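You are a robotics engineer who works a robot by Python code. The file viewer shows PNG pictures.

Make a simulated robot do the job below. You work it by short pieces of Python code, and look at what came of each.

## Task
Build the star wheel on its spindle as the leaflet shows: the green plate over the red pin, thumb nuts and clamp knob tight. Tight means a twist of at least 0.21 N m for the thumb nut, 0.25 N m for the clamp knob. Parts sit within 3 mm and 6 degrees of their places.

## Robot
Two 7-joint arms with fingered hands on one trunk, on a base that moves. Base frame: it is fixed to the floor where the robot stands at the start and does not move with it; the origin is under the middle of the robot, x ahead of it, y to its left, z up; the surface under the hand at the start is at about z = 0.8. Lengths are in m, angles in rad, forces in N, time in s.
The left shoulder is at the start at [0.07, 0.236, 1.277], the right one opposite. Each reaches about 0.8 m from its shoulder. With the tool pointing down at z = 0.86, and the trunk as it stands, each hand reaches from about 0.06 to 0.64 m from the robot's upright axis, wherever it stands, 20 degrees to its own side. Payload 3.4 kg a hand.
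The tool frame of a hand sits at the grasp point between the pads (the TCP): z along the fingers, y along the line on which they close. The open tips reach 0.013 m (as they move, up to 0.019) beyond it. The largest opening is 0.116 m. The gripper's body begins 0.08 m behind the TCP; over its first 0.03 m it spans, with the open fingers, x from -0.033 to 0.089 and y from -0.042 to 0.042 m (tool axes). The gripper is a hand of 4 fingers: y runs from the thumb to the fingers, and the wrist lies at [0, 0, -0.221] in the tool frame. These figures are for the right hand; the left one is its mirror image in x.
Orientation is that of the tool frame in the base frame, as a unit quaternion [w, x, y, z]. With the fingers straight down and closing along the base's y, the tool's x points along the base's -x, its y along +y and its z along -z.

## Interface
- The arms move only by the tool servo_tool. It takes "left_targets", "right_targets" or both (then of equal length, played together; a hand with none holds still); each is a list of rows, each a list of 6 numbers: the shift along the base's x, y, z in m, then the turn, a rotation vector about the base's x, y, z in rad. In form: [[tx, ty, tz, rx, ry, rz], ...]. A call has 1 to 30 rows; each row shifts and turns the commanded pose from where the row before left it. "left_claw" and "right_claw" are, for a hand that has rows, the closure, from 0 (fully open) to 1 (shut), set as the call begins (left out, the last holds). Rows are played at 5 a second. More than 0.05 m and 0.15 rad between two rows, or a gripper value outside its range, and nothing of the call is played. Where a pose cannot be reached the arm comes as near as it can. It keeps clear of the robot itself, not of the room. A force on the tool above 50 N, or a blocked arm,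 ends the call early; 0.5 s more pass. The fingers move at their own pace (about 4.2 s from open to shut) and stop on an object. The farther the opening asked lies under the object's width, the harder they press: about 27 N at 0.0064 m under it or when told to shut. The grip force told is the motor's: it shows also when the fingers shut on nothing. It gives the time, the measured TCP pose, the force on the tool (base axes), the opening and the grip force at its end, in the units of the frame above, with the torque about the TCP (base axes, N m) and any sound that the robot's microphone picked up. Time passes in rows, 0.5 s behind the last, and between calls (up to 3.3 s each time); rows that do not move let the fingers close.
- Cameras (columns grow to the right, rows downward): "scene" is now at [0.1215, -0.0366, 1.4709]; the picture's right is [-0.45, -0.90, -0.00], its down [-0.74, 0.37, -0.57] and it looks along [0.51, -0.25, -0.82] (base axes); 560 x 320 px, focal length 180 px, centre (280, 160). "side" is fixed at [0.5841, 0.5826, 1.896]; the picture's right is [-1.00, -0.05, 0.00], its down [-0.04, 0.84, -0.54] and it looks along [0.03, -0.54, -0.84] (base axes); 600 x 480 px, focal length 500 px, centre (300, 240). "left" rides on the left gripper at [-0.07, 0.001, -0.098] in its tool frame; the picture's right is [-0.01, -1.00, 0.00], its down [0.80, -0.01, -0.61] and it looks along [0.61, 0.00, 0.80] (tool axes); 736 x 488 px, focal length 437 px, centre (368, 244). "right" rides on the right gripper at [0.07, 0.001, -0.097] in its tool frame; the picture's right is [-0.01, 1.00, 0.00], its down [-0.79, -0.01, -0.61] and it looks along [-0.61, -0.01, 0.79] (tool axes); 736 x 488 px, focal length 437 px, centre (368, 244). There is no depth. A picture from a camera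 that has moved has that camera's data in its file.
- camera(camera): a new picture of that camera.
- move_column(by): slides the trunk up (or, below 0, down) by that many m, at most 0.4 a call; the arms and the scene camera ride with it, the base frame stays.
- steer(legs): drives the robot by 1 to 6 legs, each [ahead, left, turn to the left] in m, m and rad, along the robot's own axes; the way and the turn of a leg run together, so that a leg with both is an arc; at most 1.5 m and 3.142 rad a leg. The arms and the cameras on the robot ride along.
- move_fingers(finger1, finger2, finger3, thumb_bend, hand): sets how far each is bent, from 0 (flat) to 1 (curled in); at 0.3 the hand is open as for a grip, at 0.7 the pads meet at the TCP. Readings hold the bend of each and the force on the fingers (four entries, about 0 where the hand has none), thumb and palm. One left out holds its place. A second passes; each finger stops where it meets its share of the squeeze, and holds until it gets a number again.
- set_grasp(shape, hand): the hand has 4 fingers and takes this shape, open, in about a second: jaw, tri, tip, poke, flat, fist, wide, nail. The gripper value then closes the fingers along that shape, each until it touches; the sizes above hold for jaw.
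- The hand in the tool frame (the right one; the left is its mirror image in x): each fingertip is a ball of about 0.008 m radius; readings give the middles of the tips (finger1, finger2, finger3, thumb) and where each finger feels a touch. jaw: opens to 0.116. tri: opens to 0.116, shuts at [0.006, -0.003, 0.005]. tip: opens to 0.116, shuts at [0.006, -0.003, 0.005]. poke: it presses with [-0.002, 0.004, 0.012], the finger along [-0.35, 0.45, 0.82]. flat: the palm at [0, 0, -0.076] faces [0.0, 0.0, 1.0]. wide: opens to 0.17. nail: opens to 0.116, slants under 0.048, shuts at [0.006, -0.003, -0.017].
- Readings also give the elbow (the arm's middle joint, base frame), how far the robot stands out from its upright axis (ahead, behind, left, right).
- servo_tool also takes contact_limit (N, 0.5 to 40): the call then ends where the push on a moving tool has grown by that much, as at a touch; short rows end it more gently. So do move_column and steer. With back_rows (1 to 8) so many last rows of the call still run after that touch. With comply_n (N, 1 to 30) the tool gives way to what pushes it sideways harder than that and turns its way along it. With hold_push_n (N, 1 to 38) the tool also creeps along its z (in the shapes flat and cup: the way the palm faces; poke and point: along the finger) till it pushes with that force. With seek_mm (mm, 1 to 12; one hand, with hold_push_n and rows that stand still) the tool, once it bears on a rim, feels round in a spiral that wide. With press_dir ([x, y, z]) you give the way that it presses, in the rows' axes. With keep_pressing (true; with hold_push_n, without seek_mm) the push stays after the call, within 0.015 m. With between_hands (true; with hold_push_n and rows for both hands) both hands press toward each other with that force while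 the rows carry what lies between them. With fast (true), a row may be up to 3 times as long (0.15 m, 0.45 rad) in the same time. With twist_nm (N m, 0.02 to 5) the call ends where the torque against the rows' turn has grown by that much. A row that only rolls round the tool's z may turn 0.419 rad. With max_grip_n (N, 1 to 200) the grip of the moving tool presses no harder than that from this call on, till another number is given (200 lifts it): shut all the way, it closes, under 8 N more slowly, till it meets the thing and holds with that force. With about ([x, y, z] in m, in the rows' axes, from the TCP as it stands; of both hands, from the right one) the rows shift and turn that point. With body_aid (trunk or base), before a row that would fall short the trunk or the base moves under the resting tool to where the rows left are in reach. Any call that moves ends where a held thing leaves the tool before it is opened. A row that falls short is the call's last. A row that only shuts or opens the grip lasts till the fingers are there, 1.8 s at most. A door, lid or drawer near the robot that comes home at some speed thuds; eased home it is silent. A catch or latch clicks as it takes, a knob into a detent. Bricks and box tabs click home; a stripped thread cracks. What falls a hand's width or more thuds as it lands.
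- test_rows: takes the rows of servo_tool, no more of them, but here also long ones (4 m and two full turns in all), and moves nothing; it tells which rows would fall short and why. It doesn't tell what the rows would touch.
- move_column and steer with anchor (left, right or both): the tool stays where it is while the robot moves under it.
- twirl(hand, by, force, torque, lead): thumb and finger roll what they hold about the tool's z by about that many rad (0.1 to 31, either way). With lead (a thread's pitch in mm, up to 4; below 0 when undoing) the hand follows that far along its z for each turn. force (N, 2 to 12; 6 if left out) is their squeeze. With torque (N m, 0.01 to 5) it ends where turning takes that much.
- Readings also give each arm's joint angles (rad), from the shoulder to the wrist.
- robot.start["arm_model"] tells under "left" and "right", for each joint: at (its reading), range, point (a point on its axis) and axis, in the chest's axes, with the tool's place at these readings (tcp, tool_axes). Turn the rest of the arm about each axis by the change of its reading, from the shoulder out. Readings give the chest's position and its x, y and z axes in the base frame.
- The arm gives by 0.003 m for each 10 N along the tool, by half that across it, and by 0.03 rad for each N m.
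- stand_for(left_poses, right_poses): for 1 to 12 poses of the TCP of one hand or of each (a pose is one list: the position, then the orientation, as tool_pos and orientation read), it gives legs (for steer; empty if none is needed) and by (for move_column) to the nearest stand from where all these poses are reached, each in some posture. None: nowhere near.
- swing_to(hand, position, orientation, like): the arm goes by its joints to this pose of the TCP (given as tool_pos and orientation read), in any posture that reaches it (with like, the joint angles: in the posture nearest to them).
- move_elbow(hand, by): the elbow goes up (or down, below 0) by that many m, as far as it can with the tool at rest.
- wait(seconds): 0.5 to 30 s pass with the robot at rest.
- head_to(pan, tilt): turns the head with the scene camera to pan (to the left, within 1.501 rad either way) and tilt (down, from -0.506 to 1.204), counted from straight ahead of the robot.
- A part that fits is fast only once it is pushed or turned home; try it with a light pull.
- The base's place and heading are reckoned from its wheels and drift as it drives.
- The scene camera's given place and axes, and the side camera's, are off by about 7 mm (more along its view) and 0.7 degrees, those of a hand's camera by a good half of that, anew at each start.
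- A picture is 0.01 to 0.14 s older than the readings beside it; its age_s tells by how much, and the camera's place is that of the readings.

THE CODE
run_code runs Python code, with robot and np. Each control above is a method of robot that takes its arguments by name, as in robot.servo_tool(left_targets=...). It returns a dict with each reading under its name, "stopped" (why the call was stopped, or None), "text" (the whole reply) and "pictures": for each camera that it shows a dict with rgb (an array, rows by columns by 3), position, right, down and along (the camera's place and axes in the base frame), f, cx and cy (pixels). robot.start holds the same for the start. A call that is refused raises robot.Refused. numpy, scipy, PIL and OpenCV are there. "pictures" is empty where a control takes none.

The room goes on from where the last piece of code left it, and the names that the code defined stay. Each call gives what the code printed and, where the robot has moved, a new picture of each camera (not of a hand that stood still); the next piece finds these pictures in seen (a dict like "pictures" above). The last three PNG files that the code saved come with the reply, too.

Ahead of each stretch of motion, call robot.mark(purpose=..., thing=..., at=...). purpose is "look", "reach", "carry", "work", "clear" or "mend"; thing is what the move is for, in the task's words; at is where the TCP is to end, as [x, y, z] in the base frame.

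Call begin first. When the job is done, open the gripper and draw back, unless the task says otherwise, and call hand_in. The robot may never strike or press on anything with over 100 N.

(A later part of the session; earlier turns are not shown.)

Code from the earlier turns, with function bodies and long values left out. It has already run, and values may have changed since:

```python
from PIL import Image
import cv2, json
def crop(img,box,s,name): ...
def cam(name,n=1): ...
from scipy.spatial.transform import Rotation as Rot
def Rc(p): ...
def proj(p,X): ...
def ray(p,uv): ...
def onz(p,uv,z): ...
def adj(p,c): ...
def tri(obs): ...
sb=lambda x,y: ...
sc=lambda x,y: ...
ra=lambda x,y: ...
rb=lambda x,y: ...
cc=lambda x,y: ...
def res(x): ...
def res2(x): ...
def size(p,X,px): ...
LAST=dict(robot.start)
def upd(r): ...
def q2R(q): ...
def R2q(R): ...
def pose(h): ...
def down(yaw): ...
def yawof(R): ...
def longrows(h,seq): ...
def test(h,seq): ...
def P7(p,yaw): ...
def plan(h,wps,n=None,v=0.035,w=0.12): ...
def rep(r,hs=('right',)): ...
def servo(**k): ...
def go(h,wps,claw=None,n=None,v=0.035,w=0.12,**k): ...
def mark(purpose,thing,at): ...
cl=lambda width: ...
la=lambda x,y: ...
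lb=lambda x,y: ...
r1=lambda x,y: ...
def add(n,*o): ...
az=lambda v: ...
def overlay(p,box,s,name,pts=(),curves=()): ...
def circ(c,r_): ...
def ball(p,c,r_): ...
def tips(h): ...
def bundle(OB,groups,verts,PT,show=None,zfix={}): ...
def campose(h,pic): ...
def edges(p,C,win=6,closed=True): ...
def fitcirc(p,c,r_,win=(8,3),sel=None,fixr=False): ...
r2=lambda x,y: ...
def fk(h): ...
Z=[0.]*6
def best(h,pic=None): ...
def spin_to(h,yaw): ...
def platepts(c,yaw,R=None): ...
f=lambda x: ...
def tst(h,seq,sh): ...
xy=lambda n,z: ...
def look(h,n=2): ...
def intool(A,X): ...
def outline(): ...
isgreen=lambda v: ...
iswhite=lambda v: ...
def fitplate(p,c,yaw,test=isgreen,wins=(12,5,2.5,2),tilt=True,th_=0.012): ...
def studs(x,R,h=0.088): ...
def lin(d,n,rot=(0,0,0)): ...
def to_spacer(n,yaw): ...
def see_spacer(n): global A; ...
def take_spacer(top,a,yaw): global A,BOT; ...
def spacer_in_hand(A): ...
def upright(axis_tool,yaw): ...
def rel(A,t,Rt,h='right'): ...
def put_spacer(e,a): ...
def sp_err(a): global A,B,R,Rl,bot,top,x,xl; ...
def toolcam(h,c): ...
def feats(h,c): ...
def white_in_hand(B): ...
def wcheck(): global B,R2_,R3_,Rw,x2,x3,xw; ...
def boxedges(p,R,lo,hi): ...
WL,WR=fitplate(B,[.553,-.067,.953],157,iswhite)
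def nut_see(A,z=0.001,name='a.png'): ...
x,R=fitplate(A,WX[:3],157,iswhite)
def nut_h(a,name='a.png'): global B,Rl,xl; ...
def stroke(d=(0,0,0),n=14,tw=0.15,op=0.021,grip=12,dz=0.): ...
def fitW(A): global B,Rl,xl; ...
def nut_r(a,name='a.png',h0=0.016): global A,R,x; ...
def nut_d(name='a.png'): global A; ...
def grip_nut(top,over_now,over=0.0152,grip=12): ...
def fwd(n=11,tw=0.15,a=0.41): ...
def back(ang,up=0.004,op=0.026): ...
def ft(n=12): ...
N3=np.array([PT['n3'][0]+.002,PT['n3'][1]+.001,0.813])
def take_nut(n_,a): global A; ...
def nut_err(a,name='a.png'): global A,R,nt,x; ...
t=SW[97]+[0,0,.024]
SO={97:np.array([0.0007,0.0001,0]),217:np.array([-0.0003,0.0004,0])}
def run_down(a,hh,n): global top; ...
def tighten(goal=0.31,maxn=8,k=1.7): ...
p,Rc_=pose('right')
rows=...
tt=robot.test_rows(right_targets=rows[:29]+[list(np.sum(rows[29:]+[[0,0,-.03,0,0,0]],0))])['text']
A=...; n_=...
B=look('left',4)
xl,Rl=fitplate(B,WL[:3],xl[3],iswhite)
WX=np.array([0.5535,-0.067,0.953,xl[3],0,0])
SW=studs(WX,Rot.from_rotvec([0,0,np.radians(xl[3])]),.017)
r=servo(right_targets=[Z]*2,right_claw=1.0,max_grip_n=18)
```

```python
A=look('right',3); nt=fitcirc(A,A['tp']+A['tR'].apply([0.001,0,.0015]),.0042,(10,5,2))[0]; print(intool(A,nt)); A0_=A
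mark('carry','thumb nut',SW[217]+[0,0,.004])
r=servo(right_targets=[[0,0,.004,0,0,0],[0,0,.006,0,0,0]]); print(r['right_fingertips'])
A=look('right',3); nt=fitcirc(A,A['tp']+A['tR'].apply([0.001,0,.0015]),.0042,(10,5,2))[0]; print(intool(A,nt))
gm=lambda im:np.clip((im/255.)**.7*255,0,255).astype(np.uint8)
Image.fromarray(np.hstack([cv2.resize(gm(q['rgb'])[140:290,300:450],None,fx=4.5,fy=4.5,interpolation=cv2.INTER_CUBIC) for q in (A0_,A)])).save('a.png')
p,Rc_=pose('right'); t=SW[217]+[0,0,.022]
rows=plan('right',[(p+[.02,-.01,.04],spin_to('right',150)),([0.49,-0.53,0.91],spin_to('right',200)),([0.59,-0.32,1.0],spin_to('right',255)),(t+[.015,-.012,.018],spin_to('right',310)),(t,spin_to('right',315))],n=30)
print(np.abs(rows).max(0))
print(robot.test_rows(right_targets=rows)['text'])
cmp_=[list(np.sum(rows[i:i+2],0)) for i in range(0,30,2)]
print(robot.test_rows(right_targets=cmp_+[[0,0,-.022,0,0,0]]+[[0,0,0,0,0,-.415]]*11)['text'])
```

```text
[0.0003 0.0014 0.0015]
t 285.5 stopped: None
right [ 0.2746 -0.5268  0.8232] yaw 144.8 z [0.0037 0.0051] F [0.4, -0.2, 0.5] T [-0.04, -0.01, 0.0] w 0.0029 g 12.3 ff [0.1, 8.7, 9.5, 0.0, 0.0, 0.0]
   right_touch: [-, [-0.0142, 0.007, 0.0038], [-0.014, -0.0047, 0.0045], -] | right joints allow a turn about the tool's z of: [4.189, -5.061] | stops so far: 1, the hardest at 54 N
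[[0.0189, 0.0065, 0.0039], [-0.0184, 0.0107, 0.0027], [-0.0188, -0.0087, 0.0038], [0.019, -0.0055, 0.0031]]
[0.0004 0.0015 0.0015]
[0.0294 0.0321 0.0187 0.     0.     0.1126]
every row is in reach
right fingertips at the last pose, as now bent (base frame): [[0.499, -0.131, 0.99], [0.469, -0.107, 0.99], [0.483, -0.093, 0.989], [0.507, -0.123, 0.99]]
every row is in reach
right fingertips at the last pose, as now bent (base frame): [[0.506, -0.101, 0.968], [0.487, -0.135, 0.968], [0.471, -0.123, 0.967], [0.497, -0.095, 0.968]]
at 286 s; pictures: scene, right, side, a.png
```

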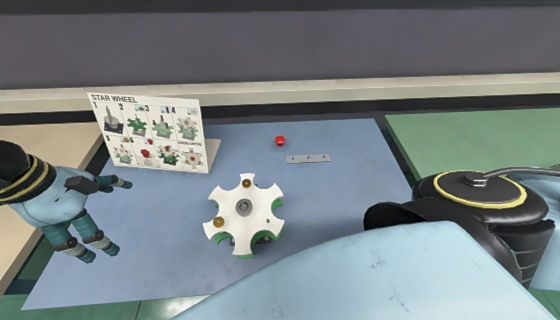

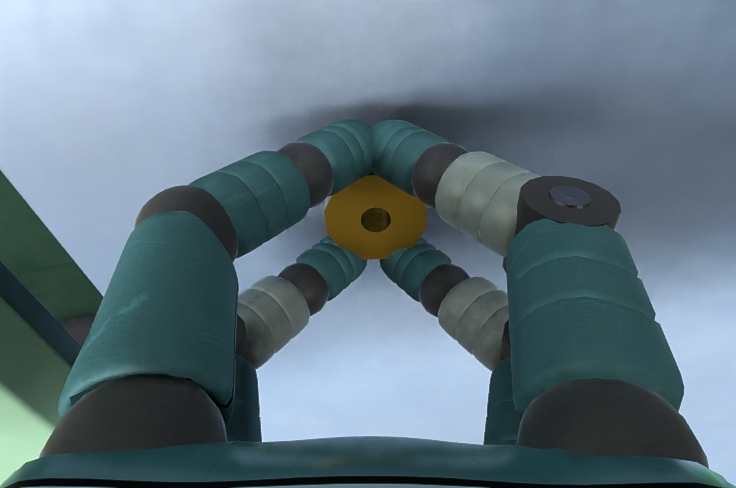

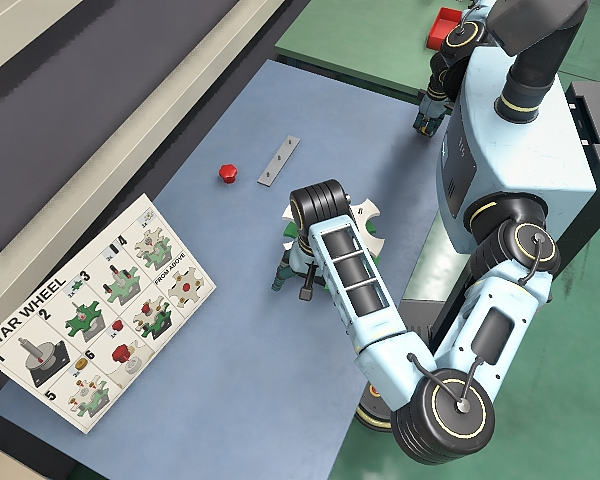

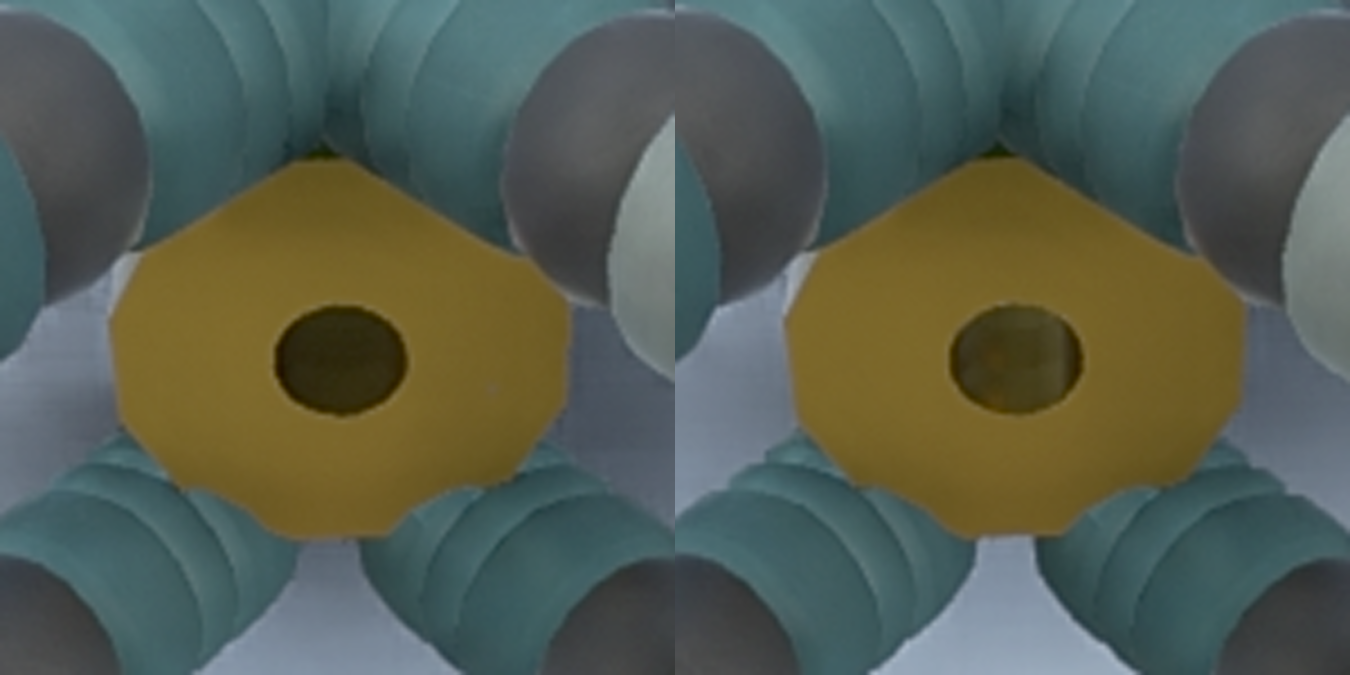

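```python
r=servo(right_targets=rows)
if not r['stopped']: e=nut_err(217)+SO[217]; print(e,r['right_joint angles'])
```

```text
t 292.8 stopped: None
right [ 0.4882 -0.1136  0.992 ] yaw 314.8 z [-0.0049 -0.0066] F [0.9, -0.4, -0.9] T [-0.02, -0.02, 0.03] w 0.0012 g 17.7 ff [0.0, 0.0, 0.1, 0.0, 22.8, 0.1]
   right_touch: [-, -, -, [0.0168, -0.0004, 0.0025]] | right joints allow a turn about the tool's z of: [5.236, -0.873] | stops so far: 1, the hardest at 54 N
plate fit [  0.5533  -0.0642   0.952  155.9574   0.0036   0.0009] n 236 med 0.19
plate fit [  0.5541  -0.0677   0.9524 155.7147   0.005    0.0065] n 52 med 0.20
nut in tool [ 0.0018 -0.0019  0.002 ] err [ 0.0014 -0.0027 -0.0081] j7 -2.154
[ 0.0011 -0.0023 -0.0081] [1.131, 0.62, -1.473, 2.438, 1.22, -1.74, -2.154]
at 293 s; pictures: scene, right, side, a.png, b.png
```

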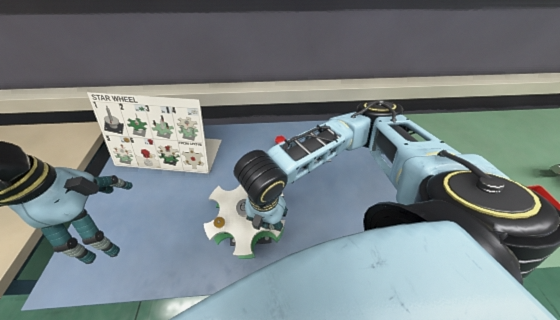

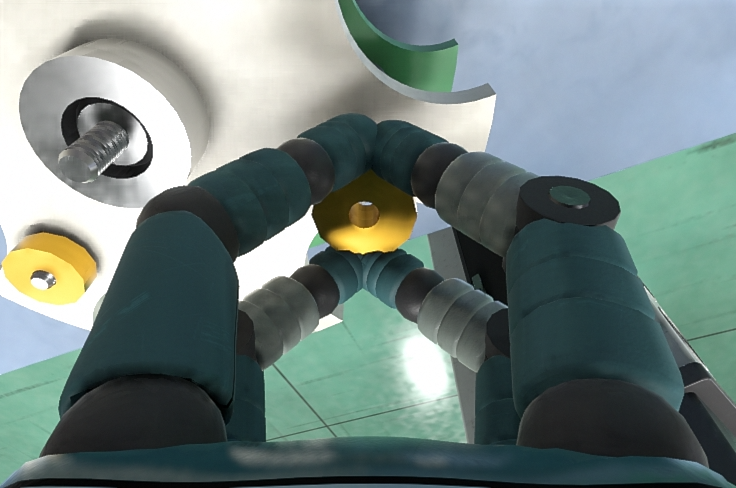

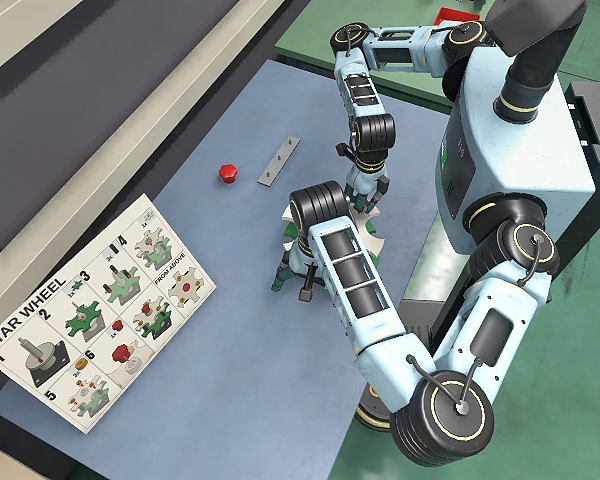

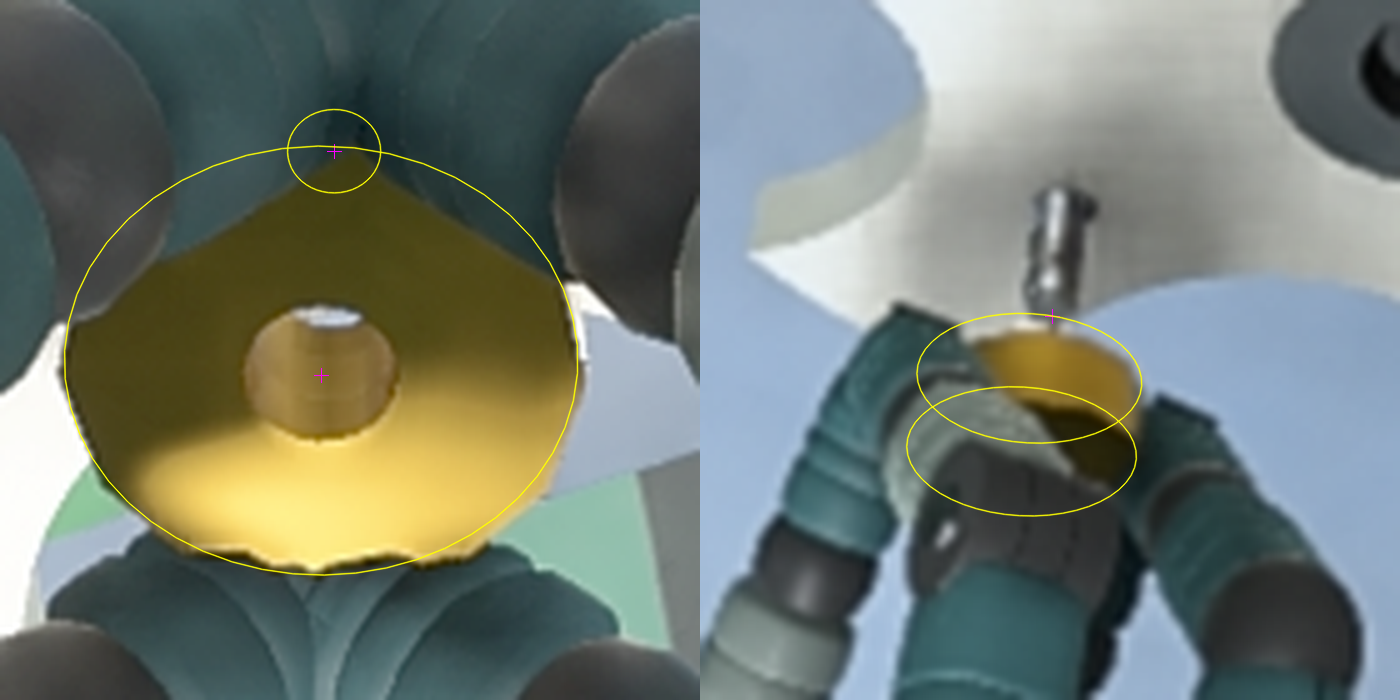

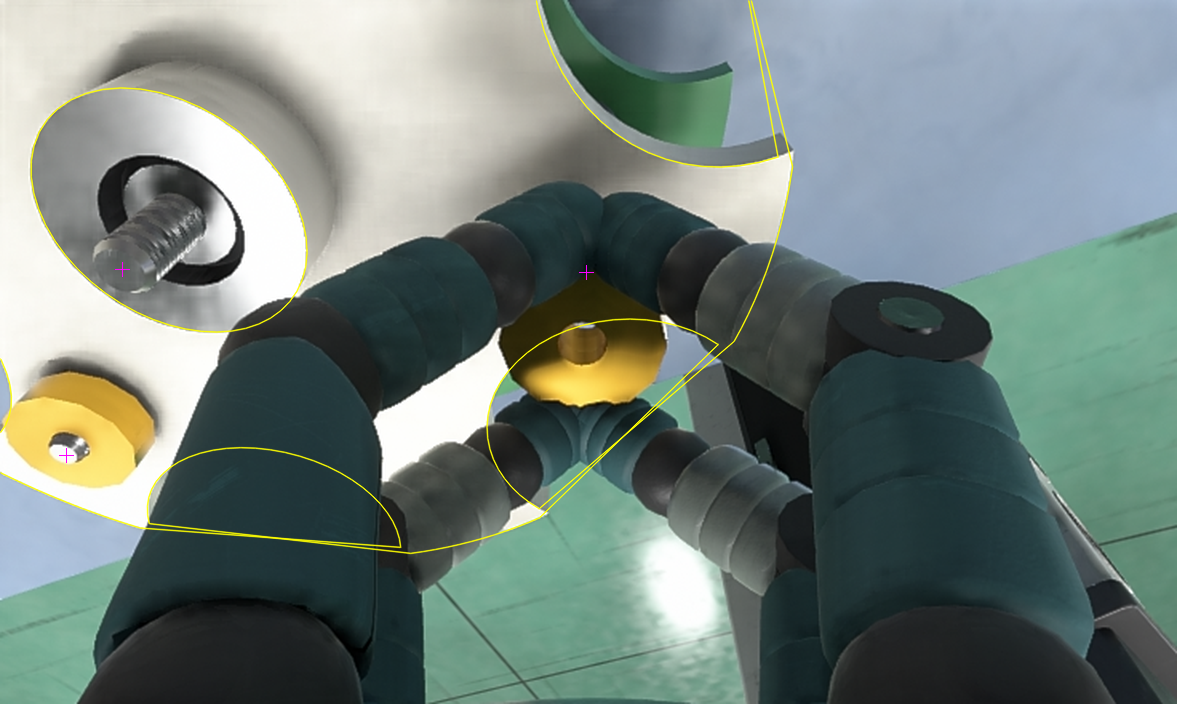

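```python
AX=np.array([-0.11,0.025,1.]); AX/=np.linalg.norm(AX)
def tilted_err(a):
    nut_err(a); t_=onz(A,proj(A,nt)[0],nt[2]+0.002); nb=t_+A['tR'].apply(AX)*.0135
    e=studs(x,R,.017)[a]+SO[a]-nb; print('tilted err',e); return e,nb
e,nb=tilted_err(217)
w_=np.cross(A['tR'].apply(AX),[0,0,-1.]); Q=Rot.from_rotvec(w_); arm=nb-A['tp']
d=e+[0,0,.0025]+arm-Q.apply(arm)
r=servo(right_targets=lin(d,3,w_))
e,nb=tilted_err(217)
```

```text
plate fit [  0.5533  -0.0642   0.9519 155.966    0.0035   0.0008] n 234 med 0.20
plate fit [  0.5541  -0.0677   0.9524 155.7222   0.0048   0.0061] n 52 med 0.21
nut in tool [ 0.0018 -0.0019  0.002 ] err [ 0.0014 -0.0027 -0.0081] j7 -2.154
tilted err [ 0.0015 -0.002  -0.0102]
t 293.9 stopped: None
right [ 0.4885 -0.1154  0.9847] yaw 315.0 z [ 0.0977 -0.0511] F [0.8, -0.1, -0.7] T [0.05, 0.01, -0.01] w 0.0003 g 17.5 ff [19.4, 0.1, 0.0, 0.0, 0.0, 0.1]
   right_touch: [[0.015, 0.0026, 0.0028], -, -, -] | right joints allow a turn about the tool's z of: [5.236, -1.047] | stops so far: 1, the hardest at 54 N
plate fit [  0.5533  -0.0644   0.9519 155.9966   0.0034   0.0003] n 236 med 0.19
plate fit [  0.5551  -0.0688   0.9528 155.6534   0.0044   0.0059] n 58 med 0.18
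nut in tool [ 0.001  -0.0019  0.0021] err [ 0.0011 -0.0013 -0.0004] j7 -2.075
tilted err [ 0.0001 -0.0002 -0.0024]
at 294 s; pictures: scene, right, side, a.png, b.png
```

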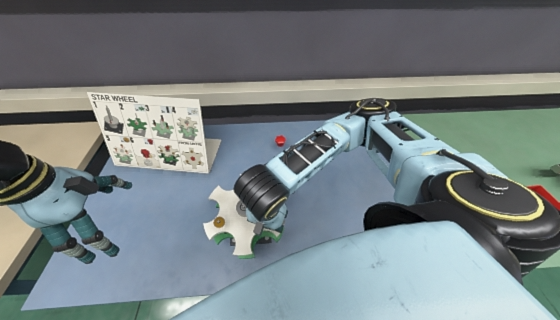

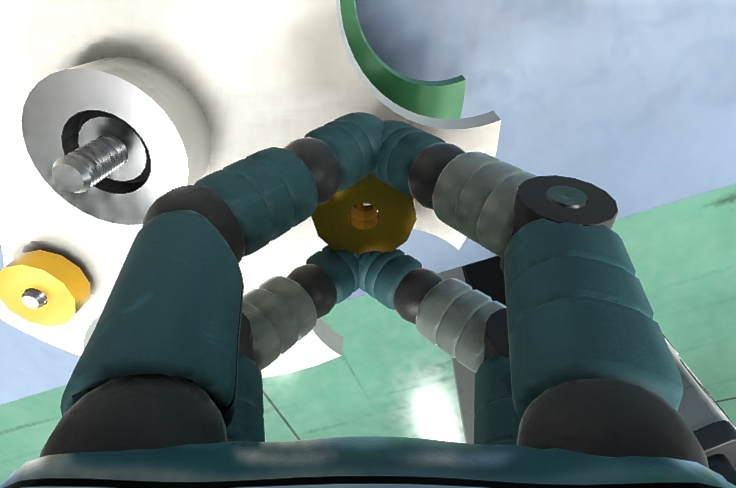

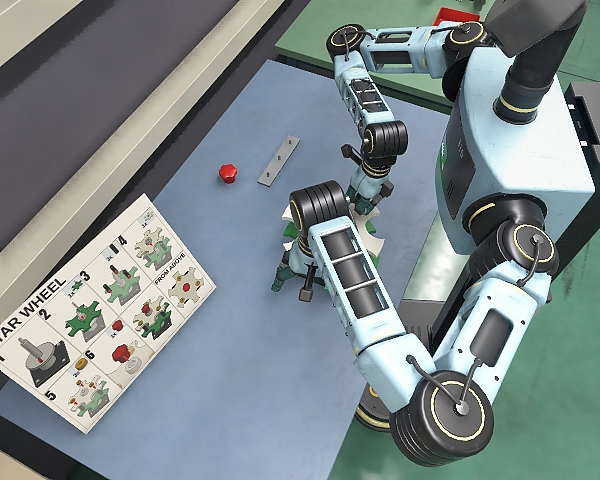

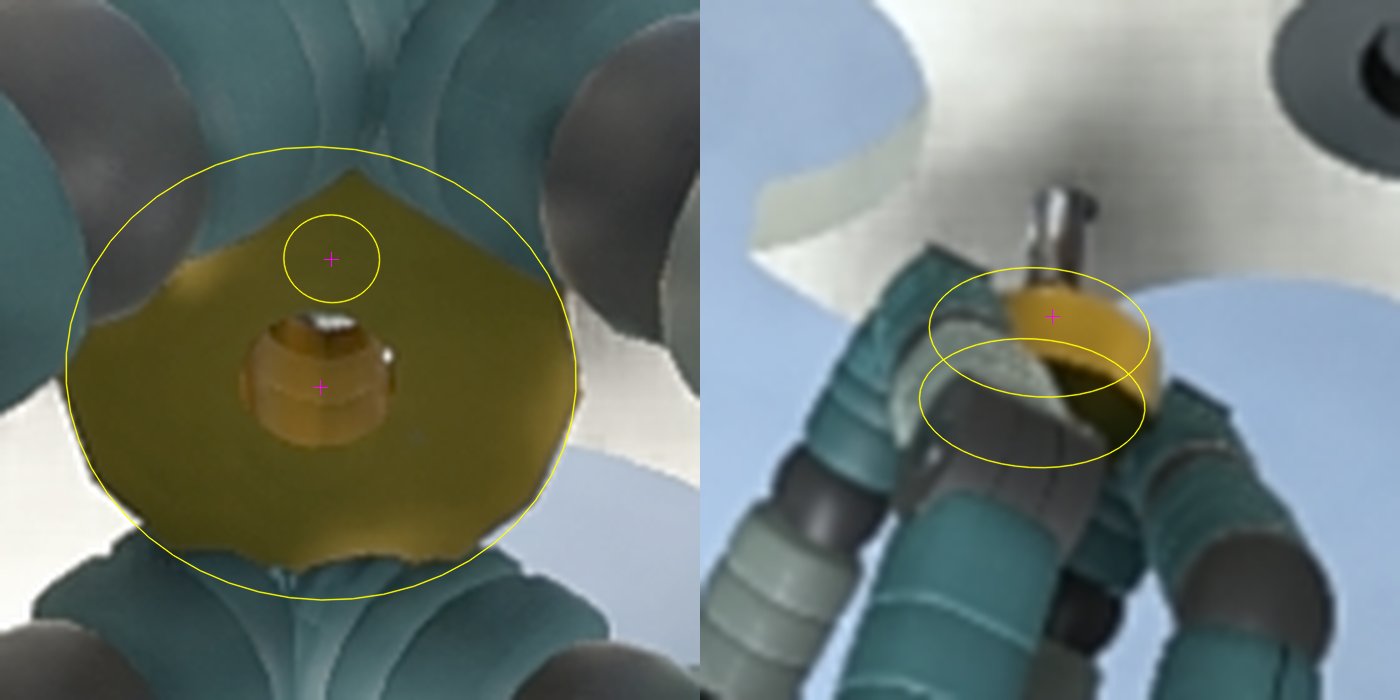

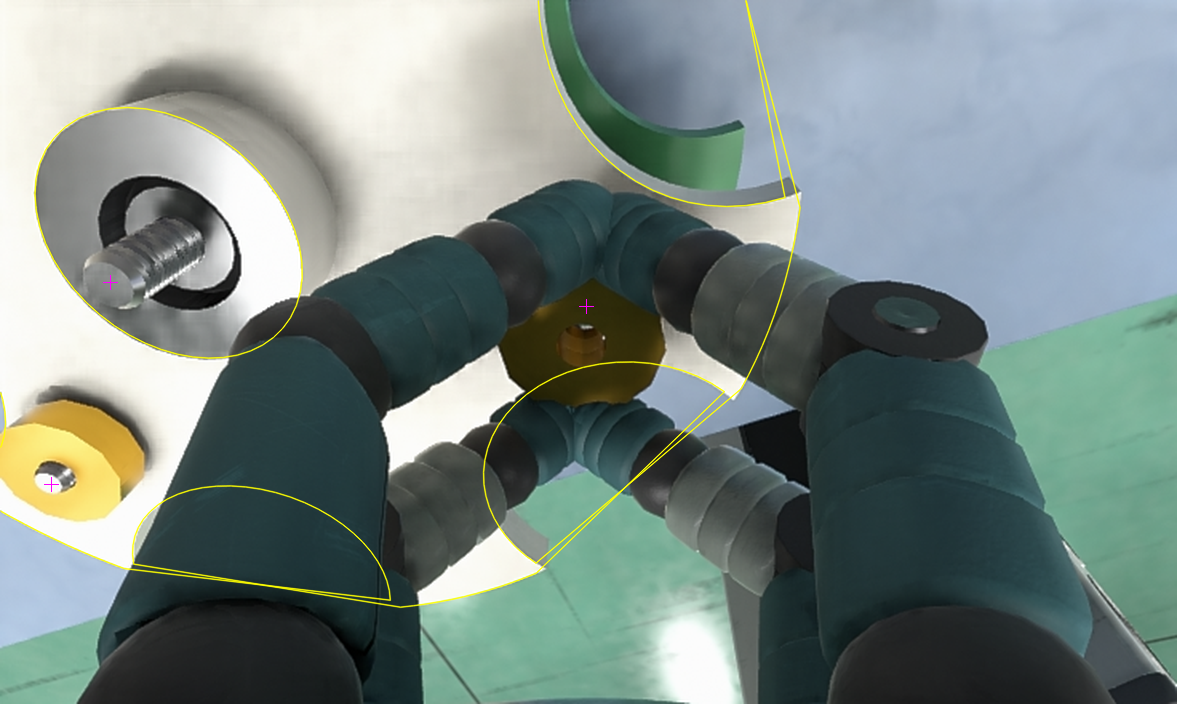

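```python
r=servo(right_targets=[[-0.0002,0,-0.002,0,0,0]]+[[0,0,-0.002,0,0,0]]*8,contact_limit=3.5)
e,nb=tilted_err(217)
```

```text
t 295.2 stopped: stopped in row 4 (right hand): the force on the tool changed by as much as was asked; the commanded pose now lies on the row's line, as far along as the tool got
right [ 0.4885 -0.1141  0.983 ] yaw 315.0 z [ 0.094  -0.0496] F [-1.9, 0.5, -0.7] T [0.0, 0.03, 0.03] w 0.0002 g 18.2 ff [19.2, 0.1, 22.8, 0.1, 0.0, 0.0]
   right_touch: [[0.0157, 0.0026, 0.0038], -, [-0.0163, -0.0026, 0.0021], -] | right joints allow a turn about the tool's z of: [5.236, -1.047] | stops so far: 1, the hardest at 54 N | stopped in row 4 (right hand): the force on the tool changed by as much as was asked; the commanded pose now lies on the row's line, as far along as the tool got
plate fit [  0.5534  -0.0644   0.9517 156.1871   0.0029   0.0004] n 236 med 0.20
plate fit [  0.5548  -0.0694   0.9534 156.0045   0.0039   0.0039] n 51 med 0.21
nut in tool [ 0.0015 -0.002   0.0021] err [ 0.0007 -0.0011  0.0015] j7 -2.079
tilted err [-0.0003  0.     -0.0005]
at 295 s; pictures: scene, side, a.png, b.png
```

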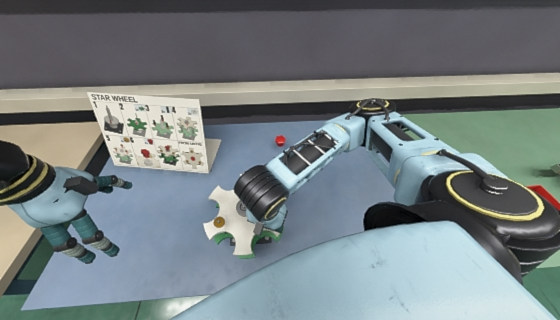

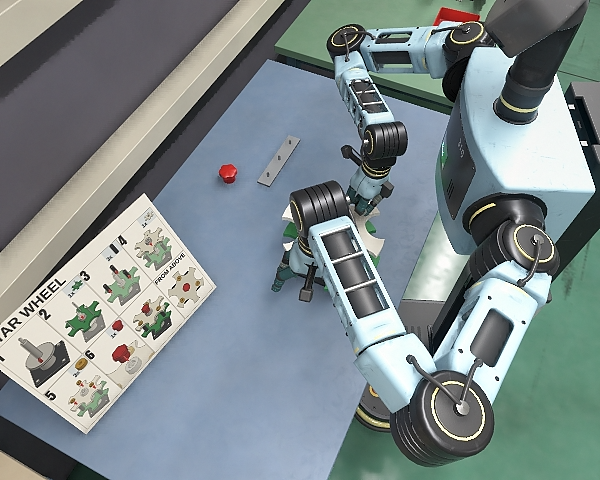

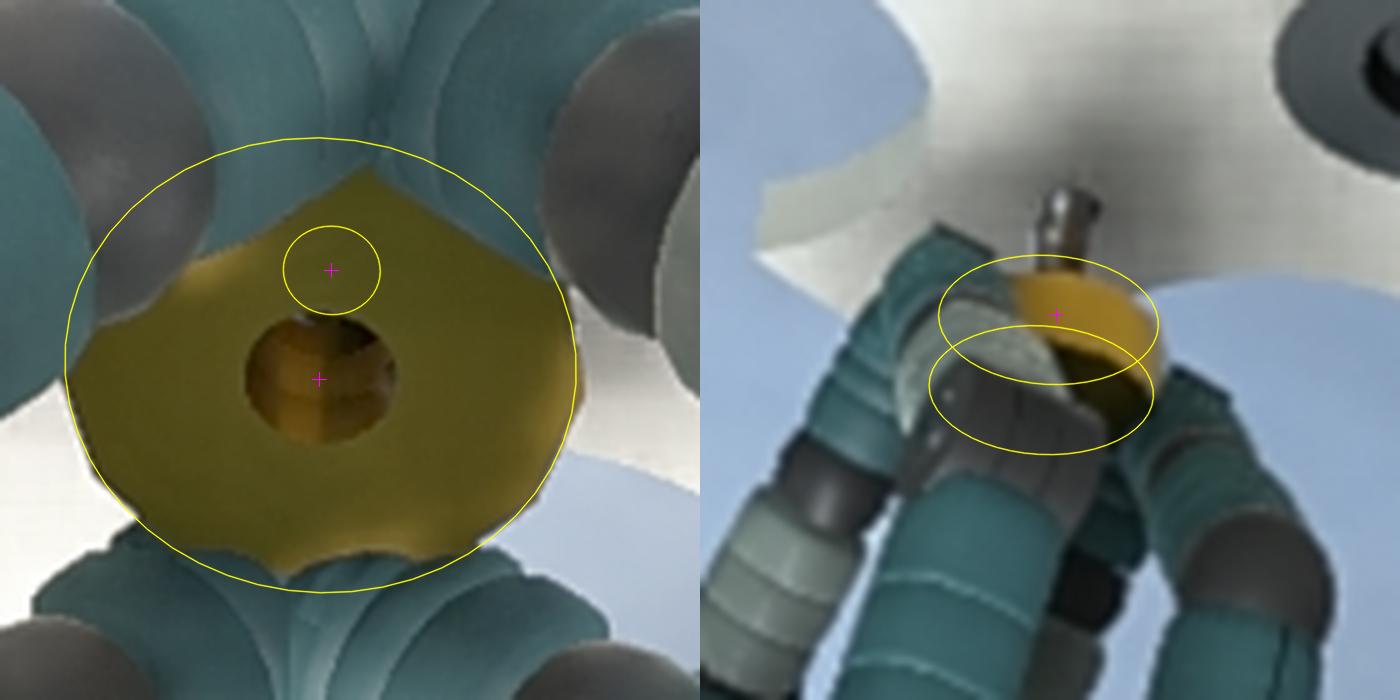

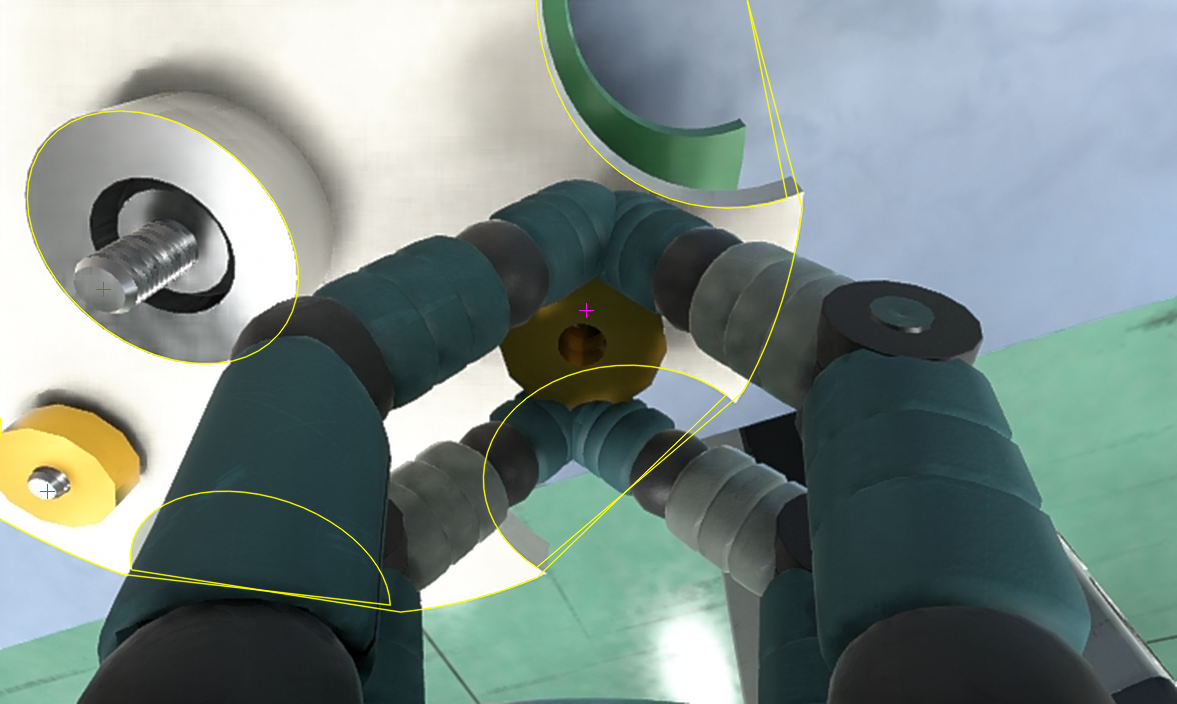

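```python
r=servo(right_targets=[[-0.0011,-0.0004,0,0,0,0]]+[[0,0,-0.002,0,0,0]]*7,contact_limit=5.5)
e,nb=tilted_err(217)
```

```text
t 297.9 stopped: stopped in row 8 (right hand): the force on the tool changed by as much as was asked; the commanded pose now lies on the row's line, as far along as the tool got
right [ 0.4886 -0.1142  0.9712] yaw 315.0 z [ 0.094  -0.0496] F [-0.7, 0.6, 2.0] T [-0.01, 0.1, -0.01] w 0.0002 g 18.3 ff [0.0, 22.6, 24.0, 0.0, 0.1, 0.0]
   right_touch: [-, [-0.0161, -0.002, 0.0009], [-0.0157, -0.0035, 0.003], -] | right joints allow a turn about the tool's z of: [5.236, -1.047] | stops so far: 1, the hardest at 54 N | stopped in row 8 (right hand): the force on the tool changed by as much as was asked; the commanded pose now lies on the row's line, as far along as the tool got
plate fit [  0.5533  -0.0642   0.9521 156.2155   0.0038   0.0001] n 232 med 0.20
plate fit [  0.5557  -0.0684   0.9532 156.084    0.0055   0.0027] n 53 med 0.20
nut in tool [ 0.0023 -0.0016  0.0022] err [ 0.0005 -0.0008  0.0136] j7 -2.091
tilted err [-0.0005  0.0002  0.0116]
at 298 s; pictures: scene, right, side, a.png, b.png
```

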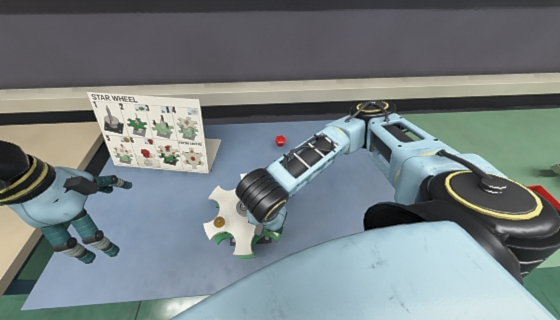

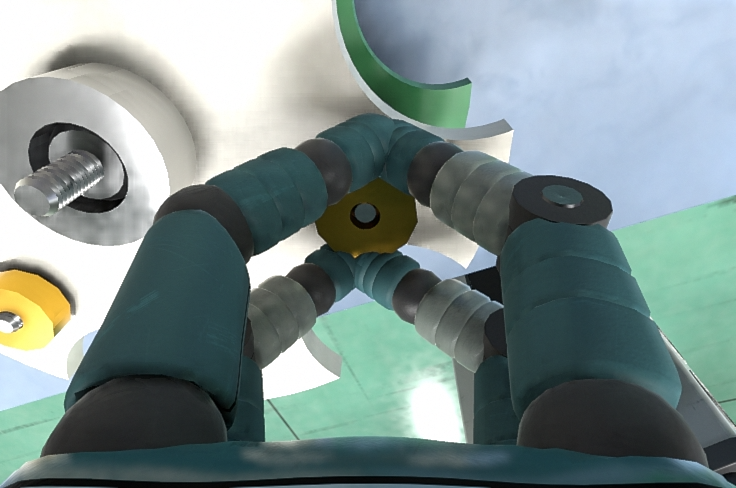

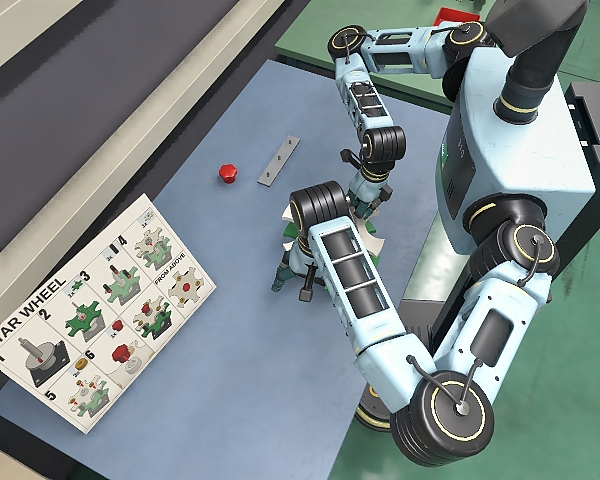

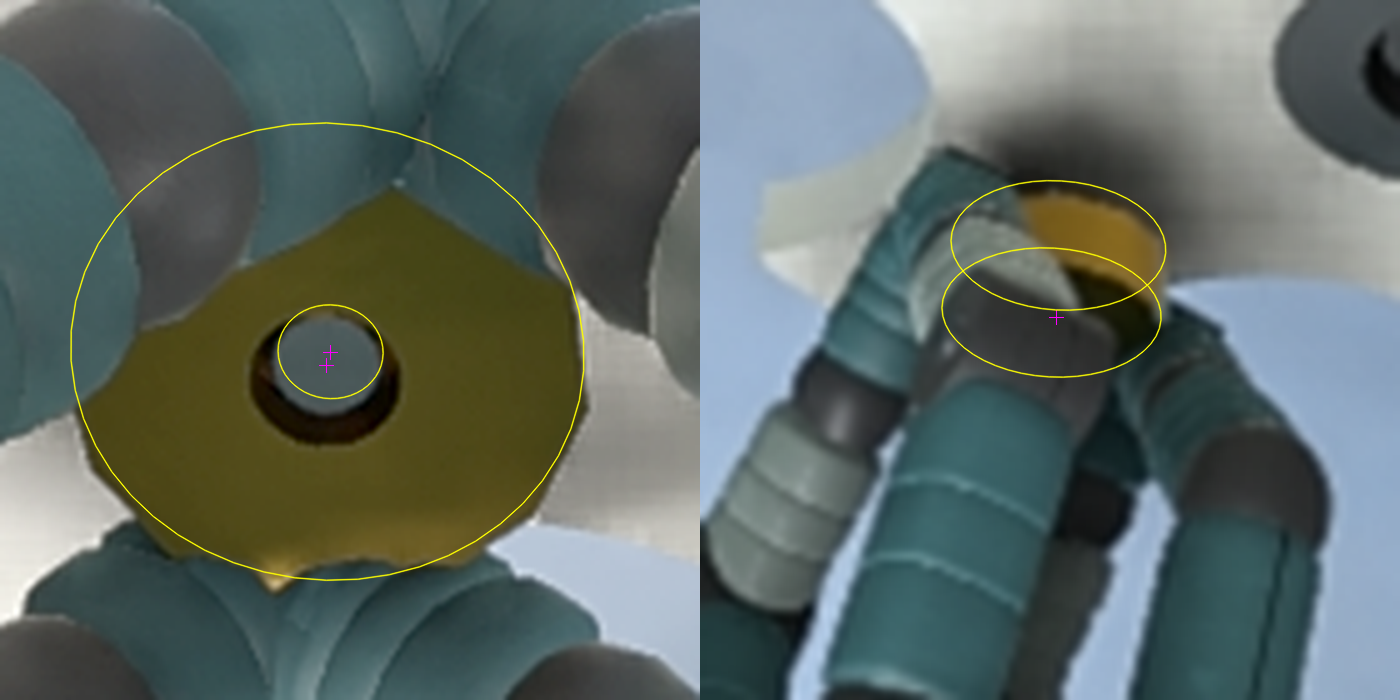

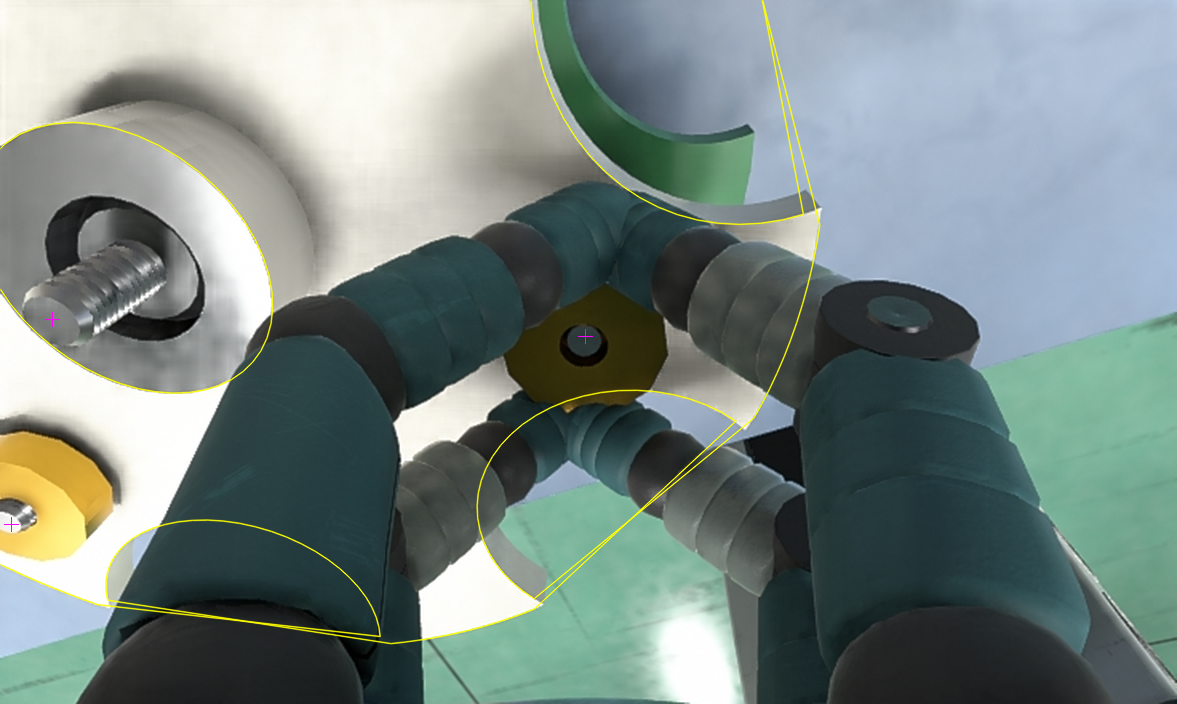

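```python
top,h=nut_r(217,'a.png',0.0188)
print({k:v for k,v in LAST.items() if k.startswith('right_')})
Image.fromarray(A['rgb'].astype(np.uint8)).save('b.png'); Image.fromarray(B['rgb'].astype(np.uint8)).save('c.png')
```

```text
plate fit [  0.5533  -0.0642   0.952  156.2183   0.0037  -0.    ] n 232 med 0.20
plate fit [  0.5557  -0.0684   0.9532 156.0836   0.0053   0.0025] n 53 med 0.20
nut top over plate 0.0196 in tool [ 0.0035 -0.0015 -0.0004] tcp over plate 0.0188 j7 -2.091
{'right_tool_pos': [0.4886, -0.1142, 0.9712], 'right_orientation': [0.005, 0.923, -0.381, 0.053], 'right_ft_force': [-0.7, 0.6, 2.0], 'right_ft_torque': [-0.01, 0.1, -0.01], 'right_gripper_width': 0.0002, 'right_grasp_force': 18.3, 'right_shape': 'tip', 'right_bend': [0.71, 0.75, 0.71, 0.71], 'right_finger forces': [0.0, 22.6, 24.0, 0.0, 0.1, 0.0], 'right_fingertips': [[0.0184, 0.0052, 0.0041], [-0.0189, 0.0006, -0.0012], [-0.0187, -0.0065, 0.0027], [0.0216, 0.0002, 0.0015]], 'right_joint angles': [1.154, 0.581, -1.606, 2.45, 1.063, -1.742, -2.091], 'right_elbow': [0.5232, -0.4035, 1.1743], 'right_mean force': [0.11, -0.32, -0.04], 'right_touch': [None, [-0.0161, -0.002, 0.0009], [-0.0157, -0.0035, 0.003], None]}
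at 298 s; pictures: a.png, b.png, c.png
```

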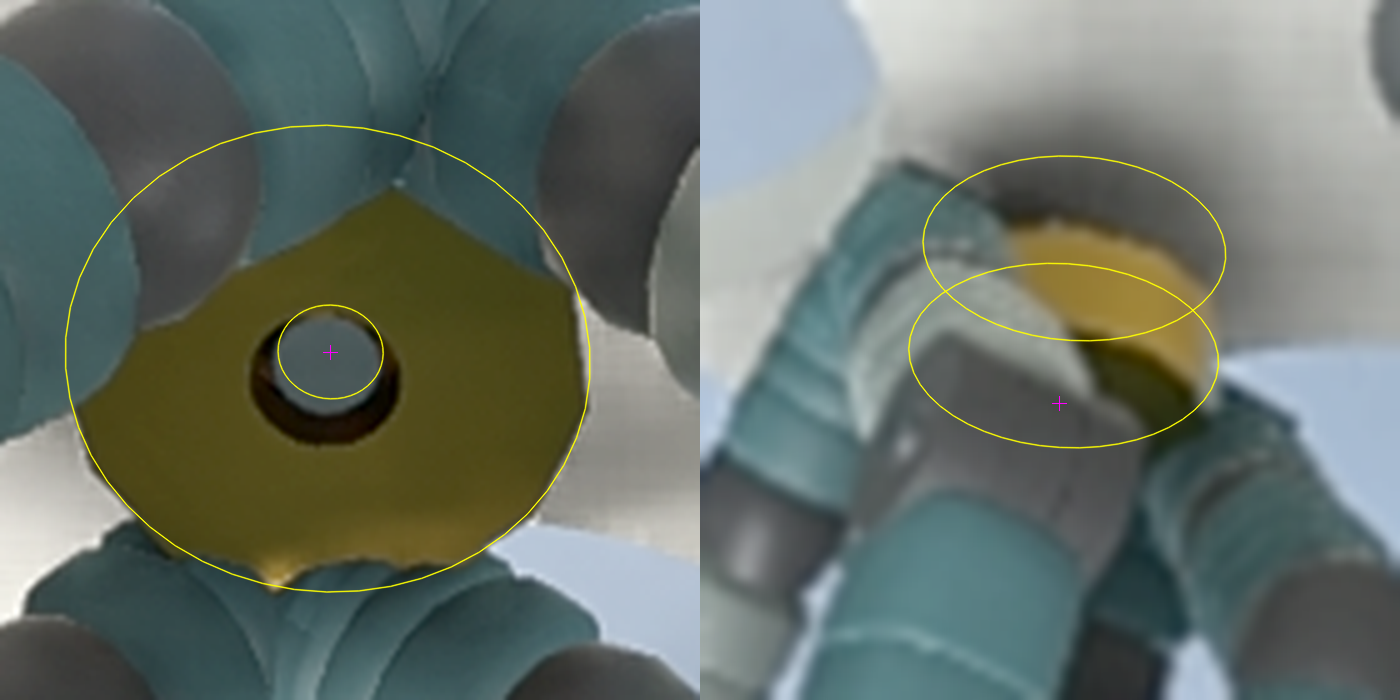

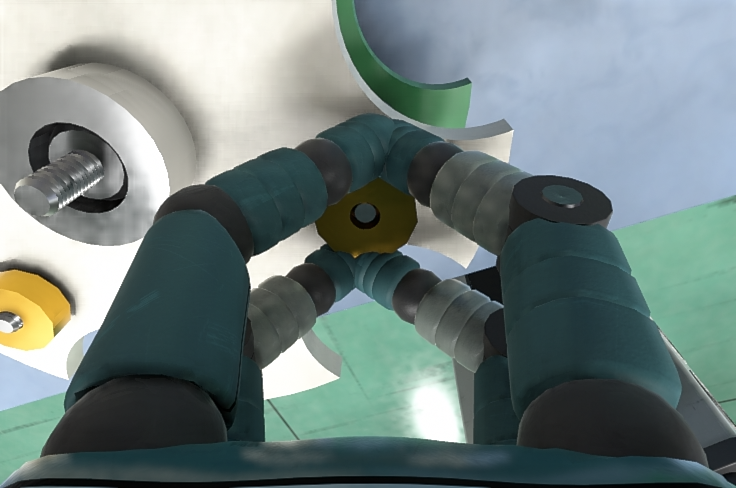

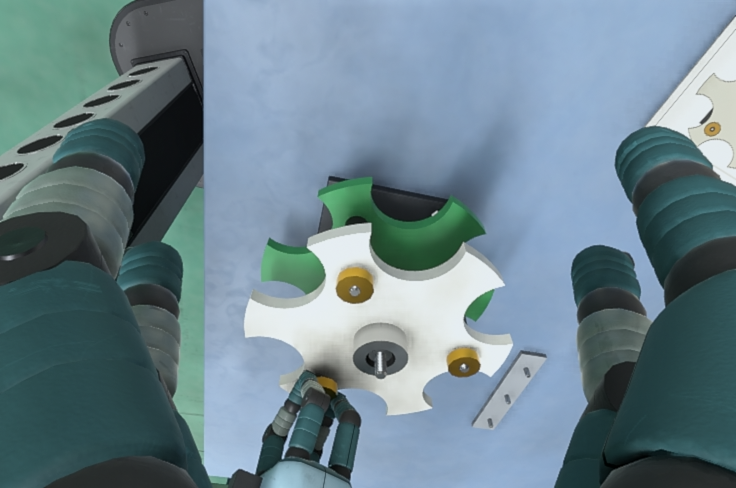

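```python
p,Rt=pose('right'); zt=Rt.apply([0,0,1.]); w_=np.cross(zt,[0,0,-1.])
d=(top-A['tp'])-A['tR'].apply([.001,0,0]); d*=0.7; d[2]=0.002
rows=[Z,[0,0,0.001,0,0,0]]+lin(d-[0,0,.001],3,w_)
print(robot.test_rows(right_targets=rows)['text'])
mark('work','thumb nut',p+d)
r=servo(right_targets=rows,right_claw=cl(0.028))
top=nut_d('a.png'); t2,h=nut_r(217,'b.png',0.0188)
```

```text
every row is in reach
right fingertips at the last pose, as now bent (base frame): [[0.5, -0.132, 0.968], [0.477, -0.102, 0.972], [0.481, -0.098, 0.968], [0.505, -0.13, 0.97]]
t 300.8 stopped: None
right [ 0.4908 -0.1162  0.9712] yaw 315.0 z [ 0.0051 -0.0086] F [-0.3, 0.3, -0.8] T [0.04, 0.0, -0.01] w 0.0285 g 0.1 ff [0.1, 0.0, 0.1, 0.0, 0.0, 0.0]
   right joints allow a turn about the tool's z of: [5.411, -0.873] | stops so far: 1, the hardest at 54 N
nut top z 0.9715 in tool [ 0.0004 -0.001   0.0009] tcp z 0.9724 j7 -2.173
plate fit [  0.5534  -0.0643   0.9518 156.3533   0.0034  -0.0004] n 227 med 0.20
plate fit [  0.5541  -0.0677   0.9524 156.0486   0.0065   0.0079] n 52 med 0.15
nut top over plate 0.0203 in tool [ 0.0013 -0.001  -0.0005] tcp over plate 0.0198 j7 -2.173
at 301 s; pictures: scene, right, side, a.png, b.png
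```

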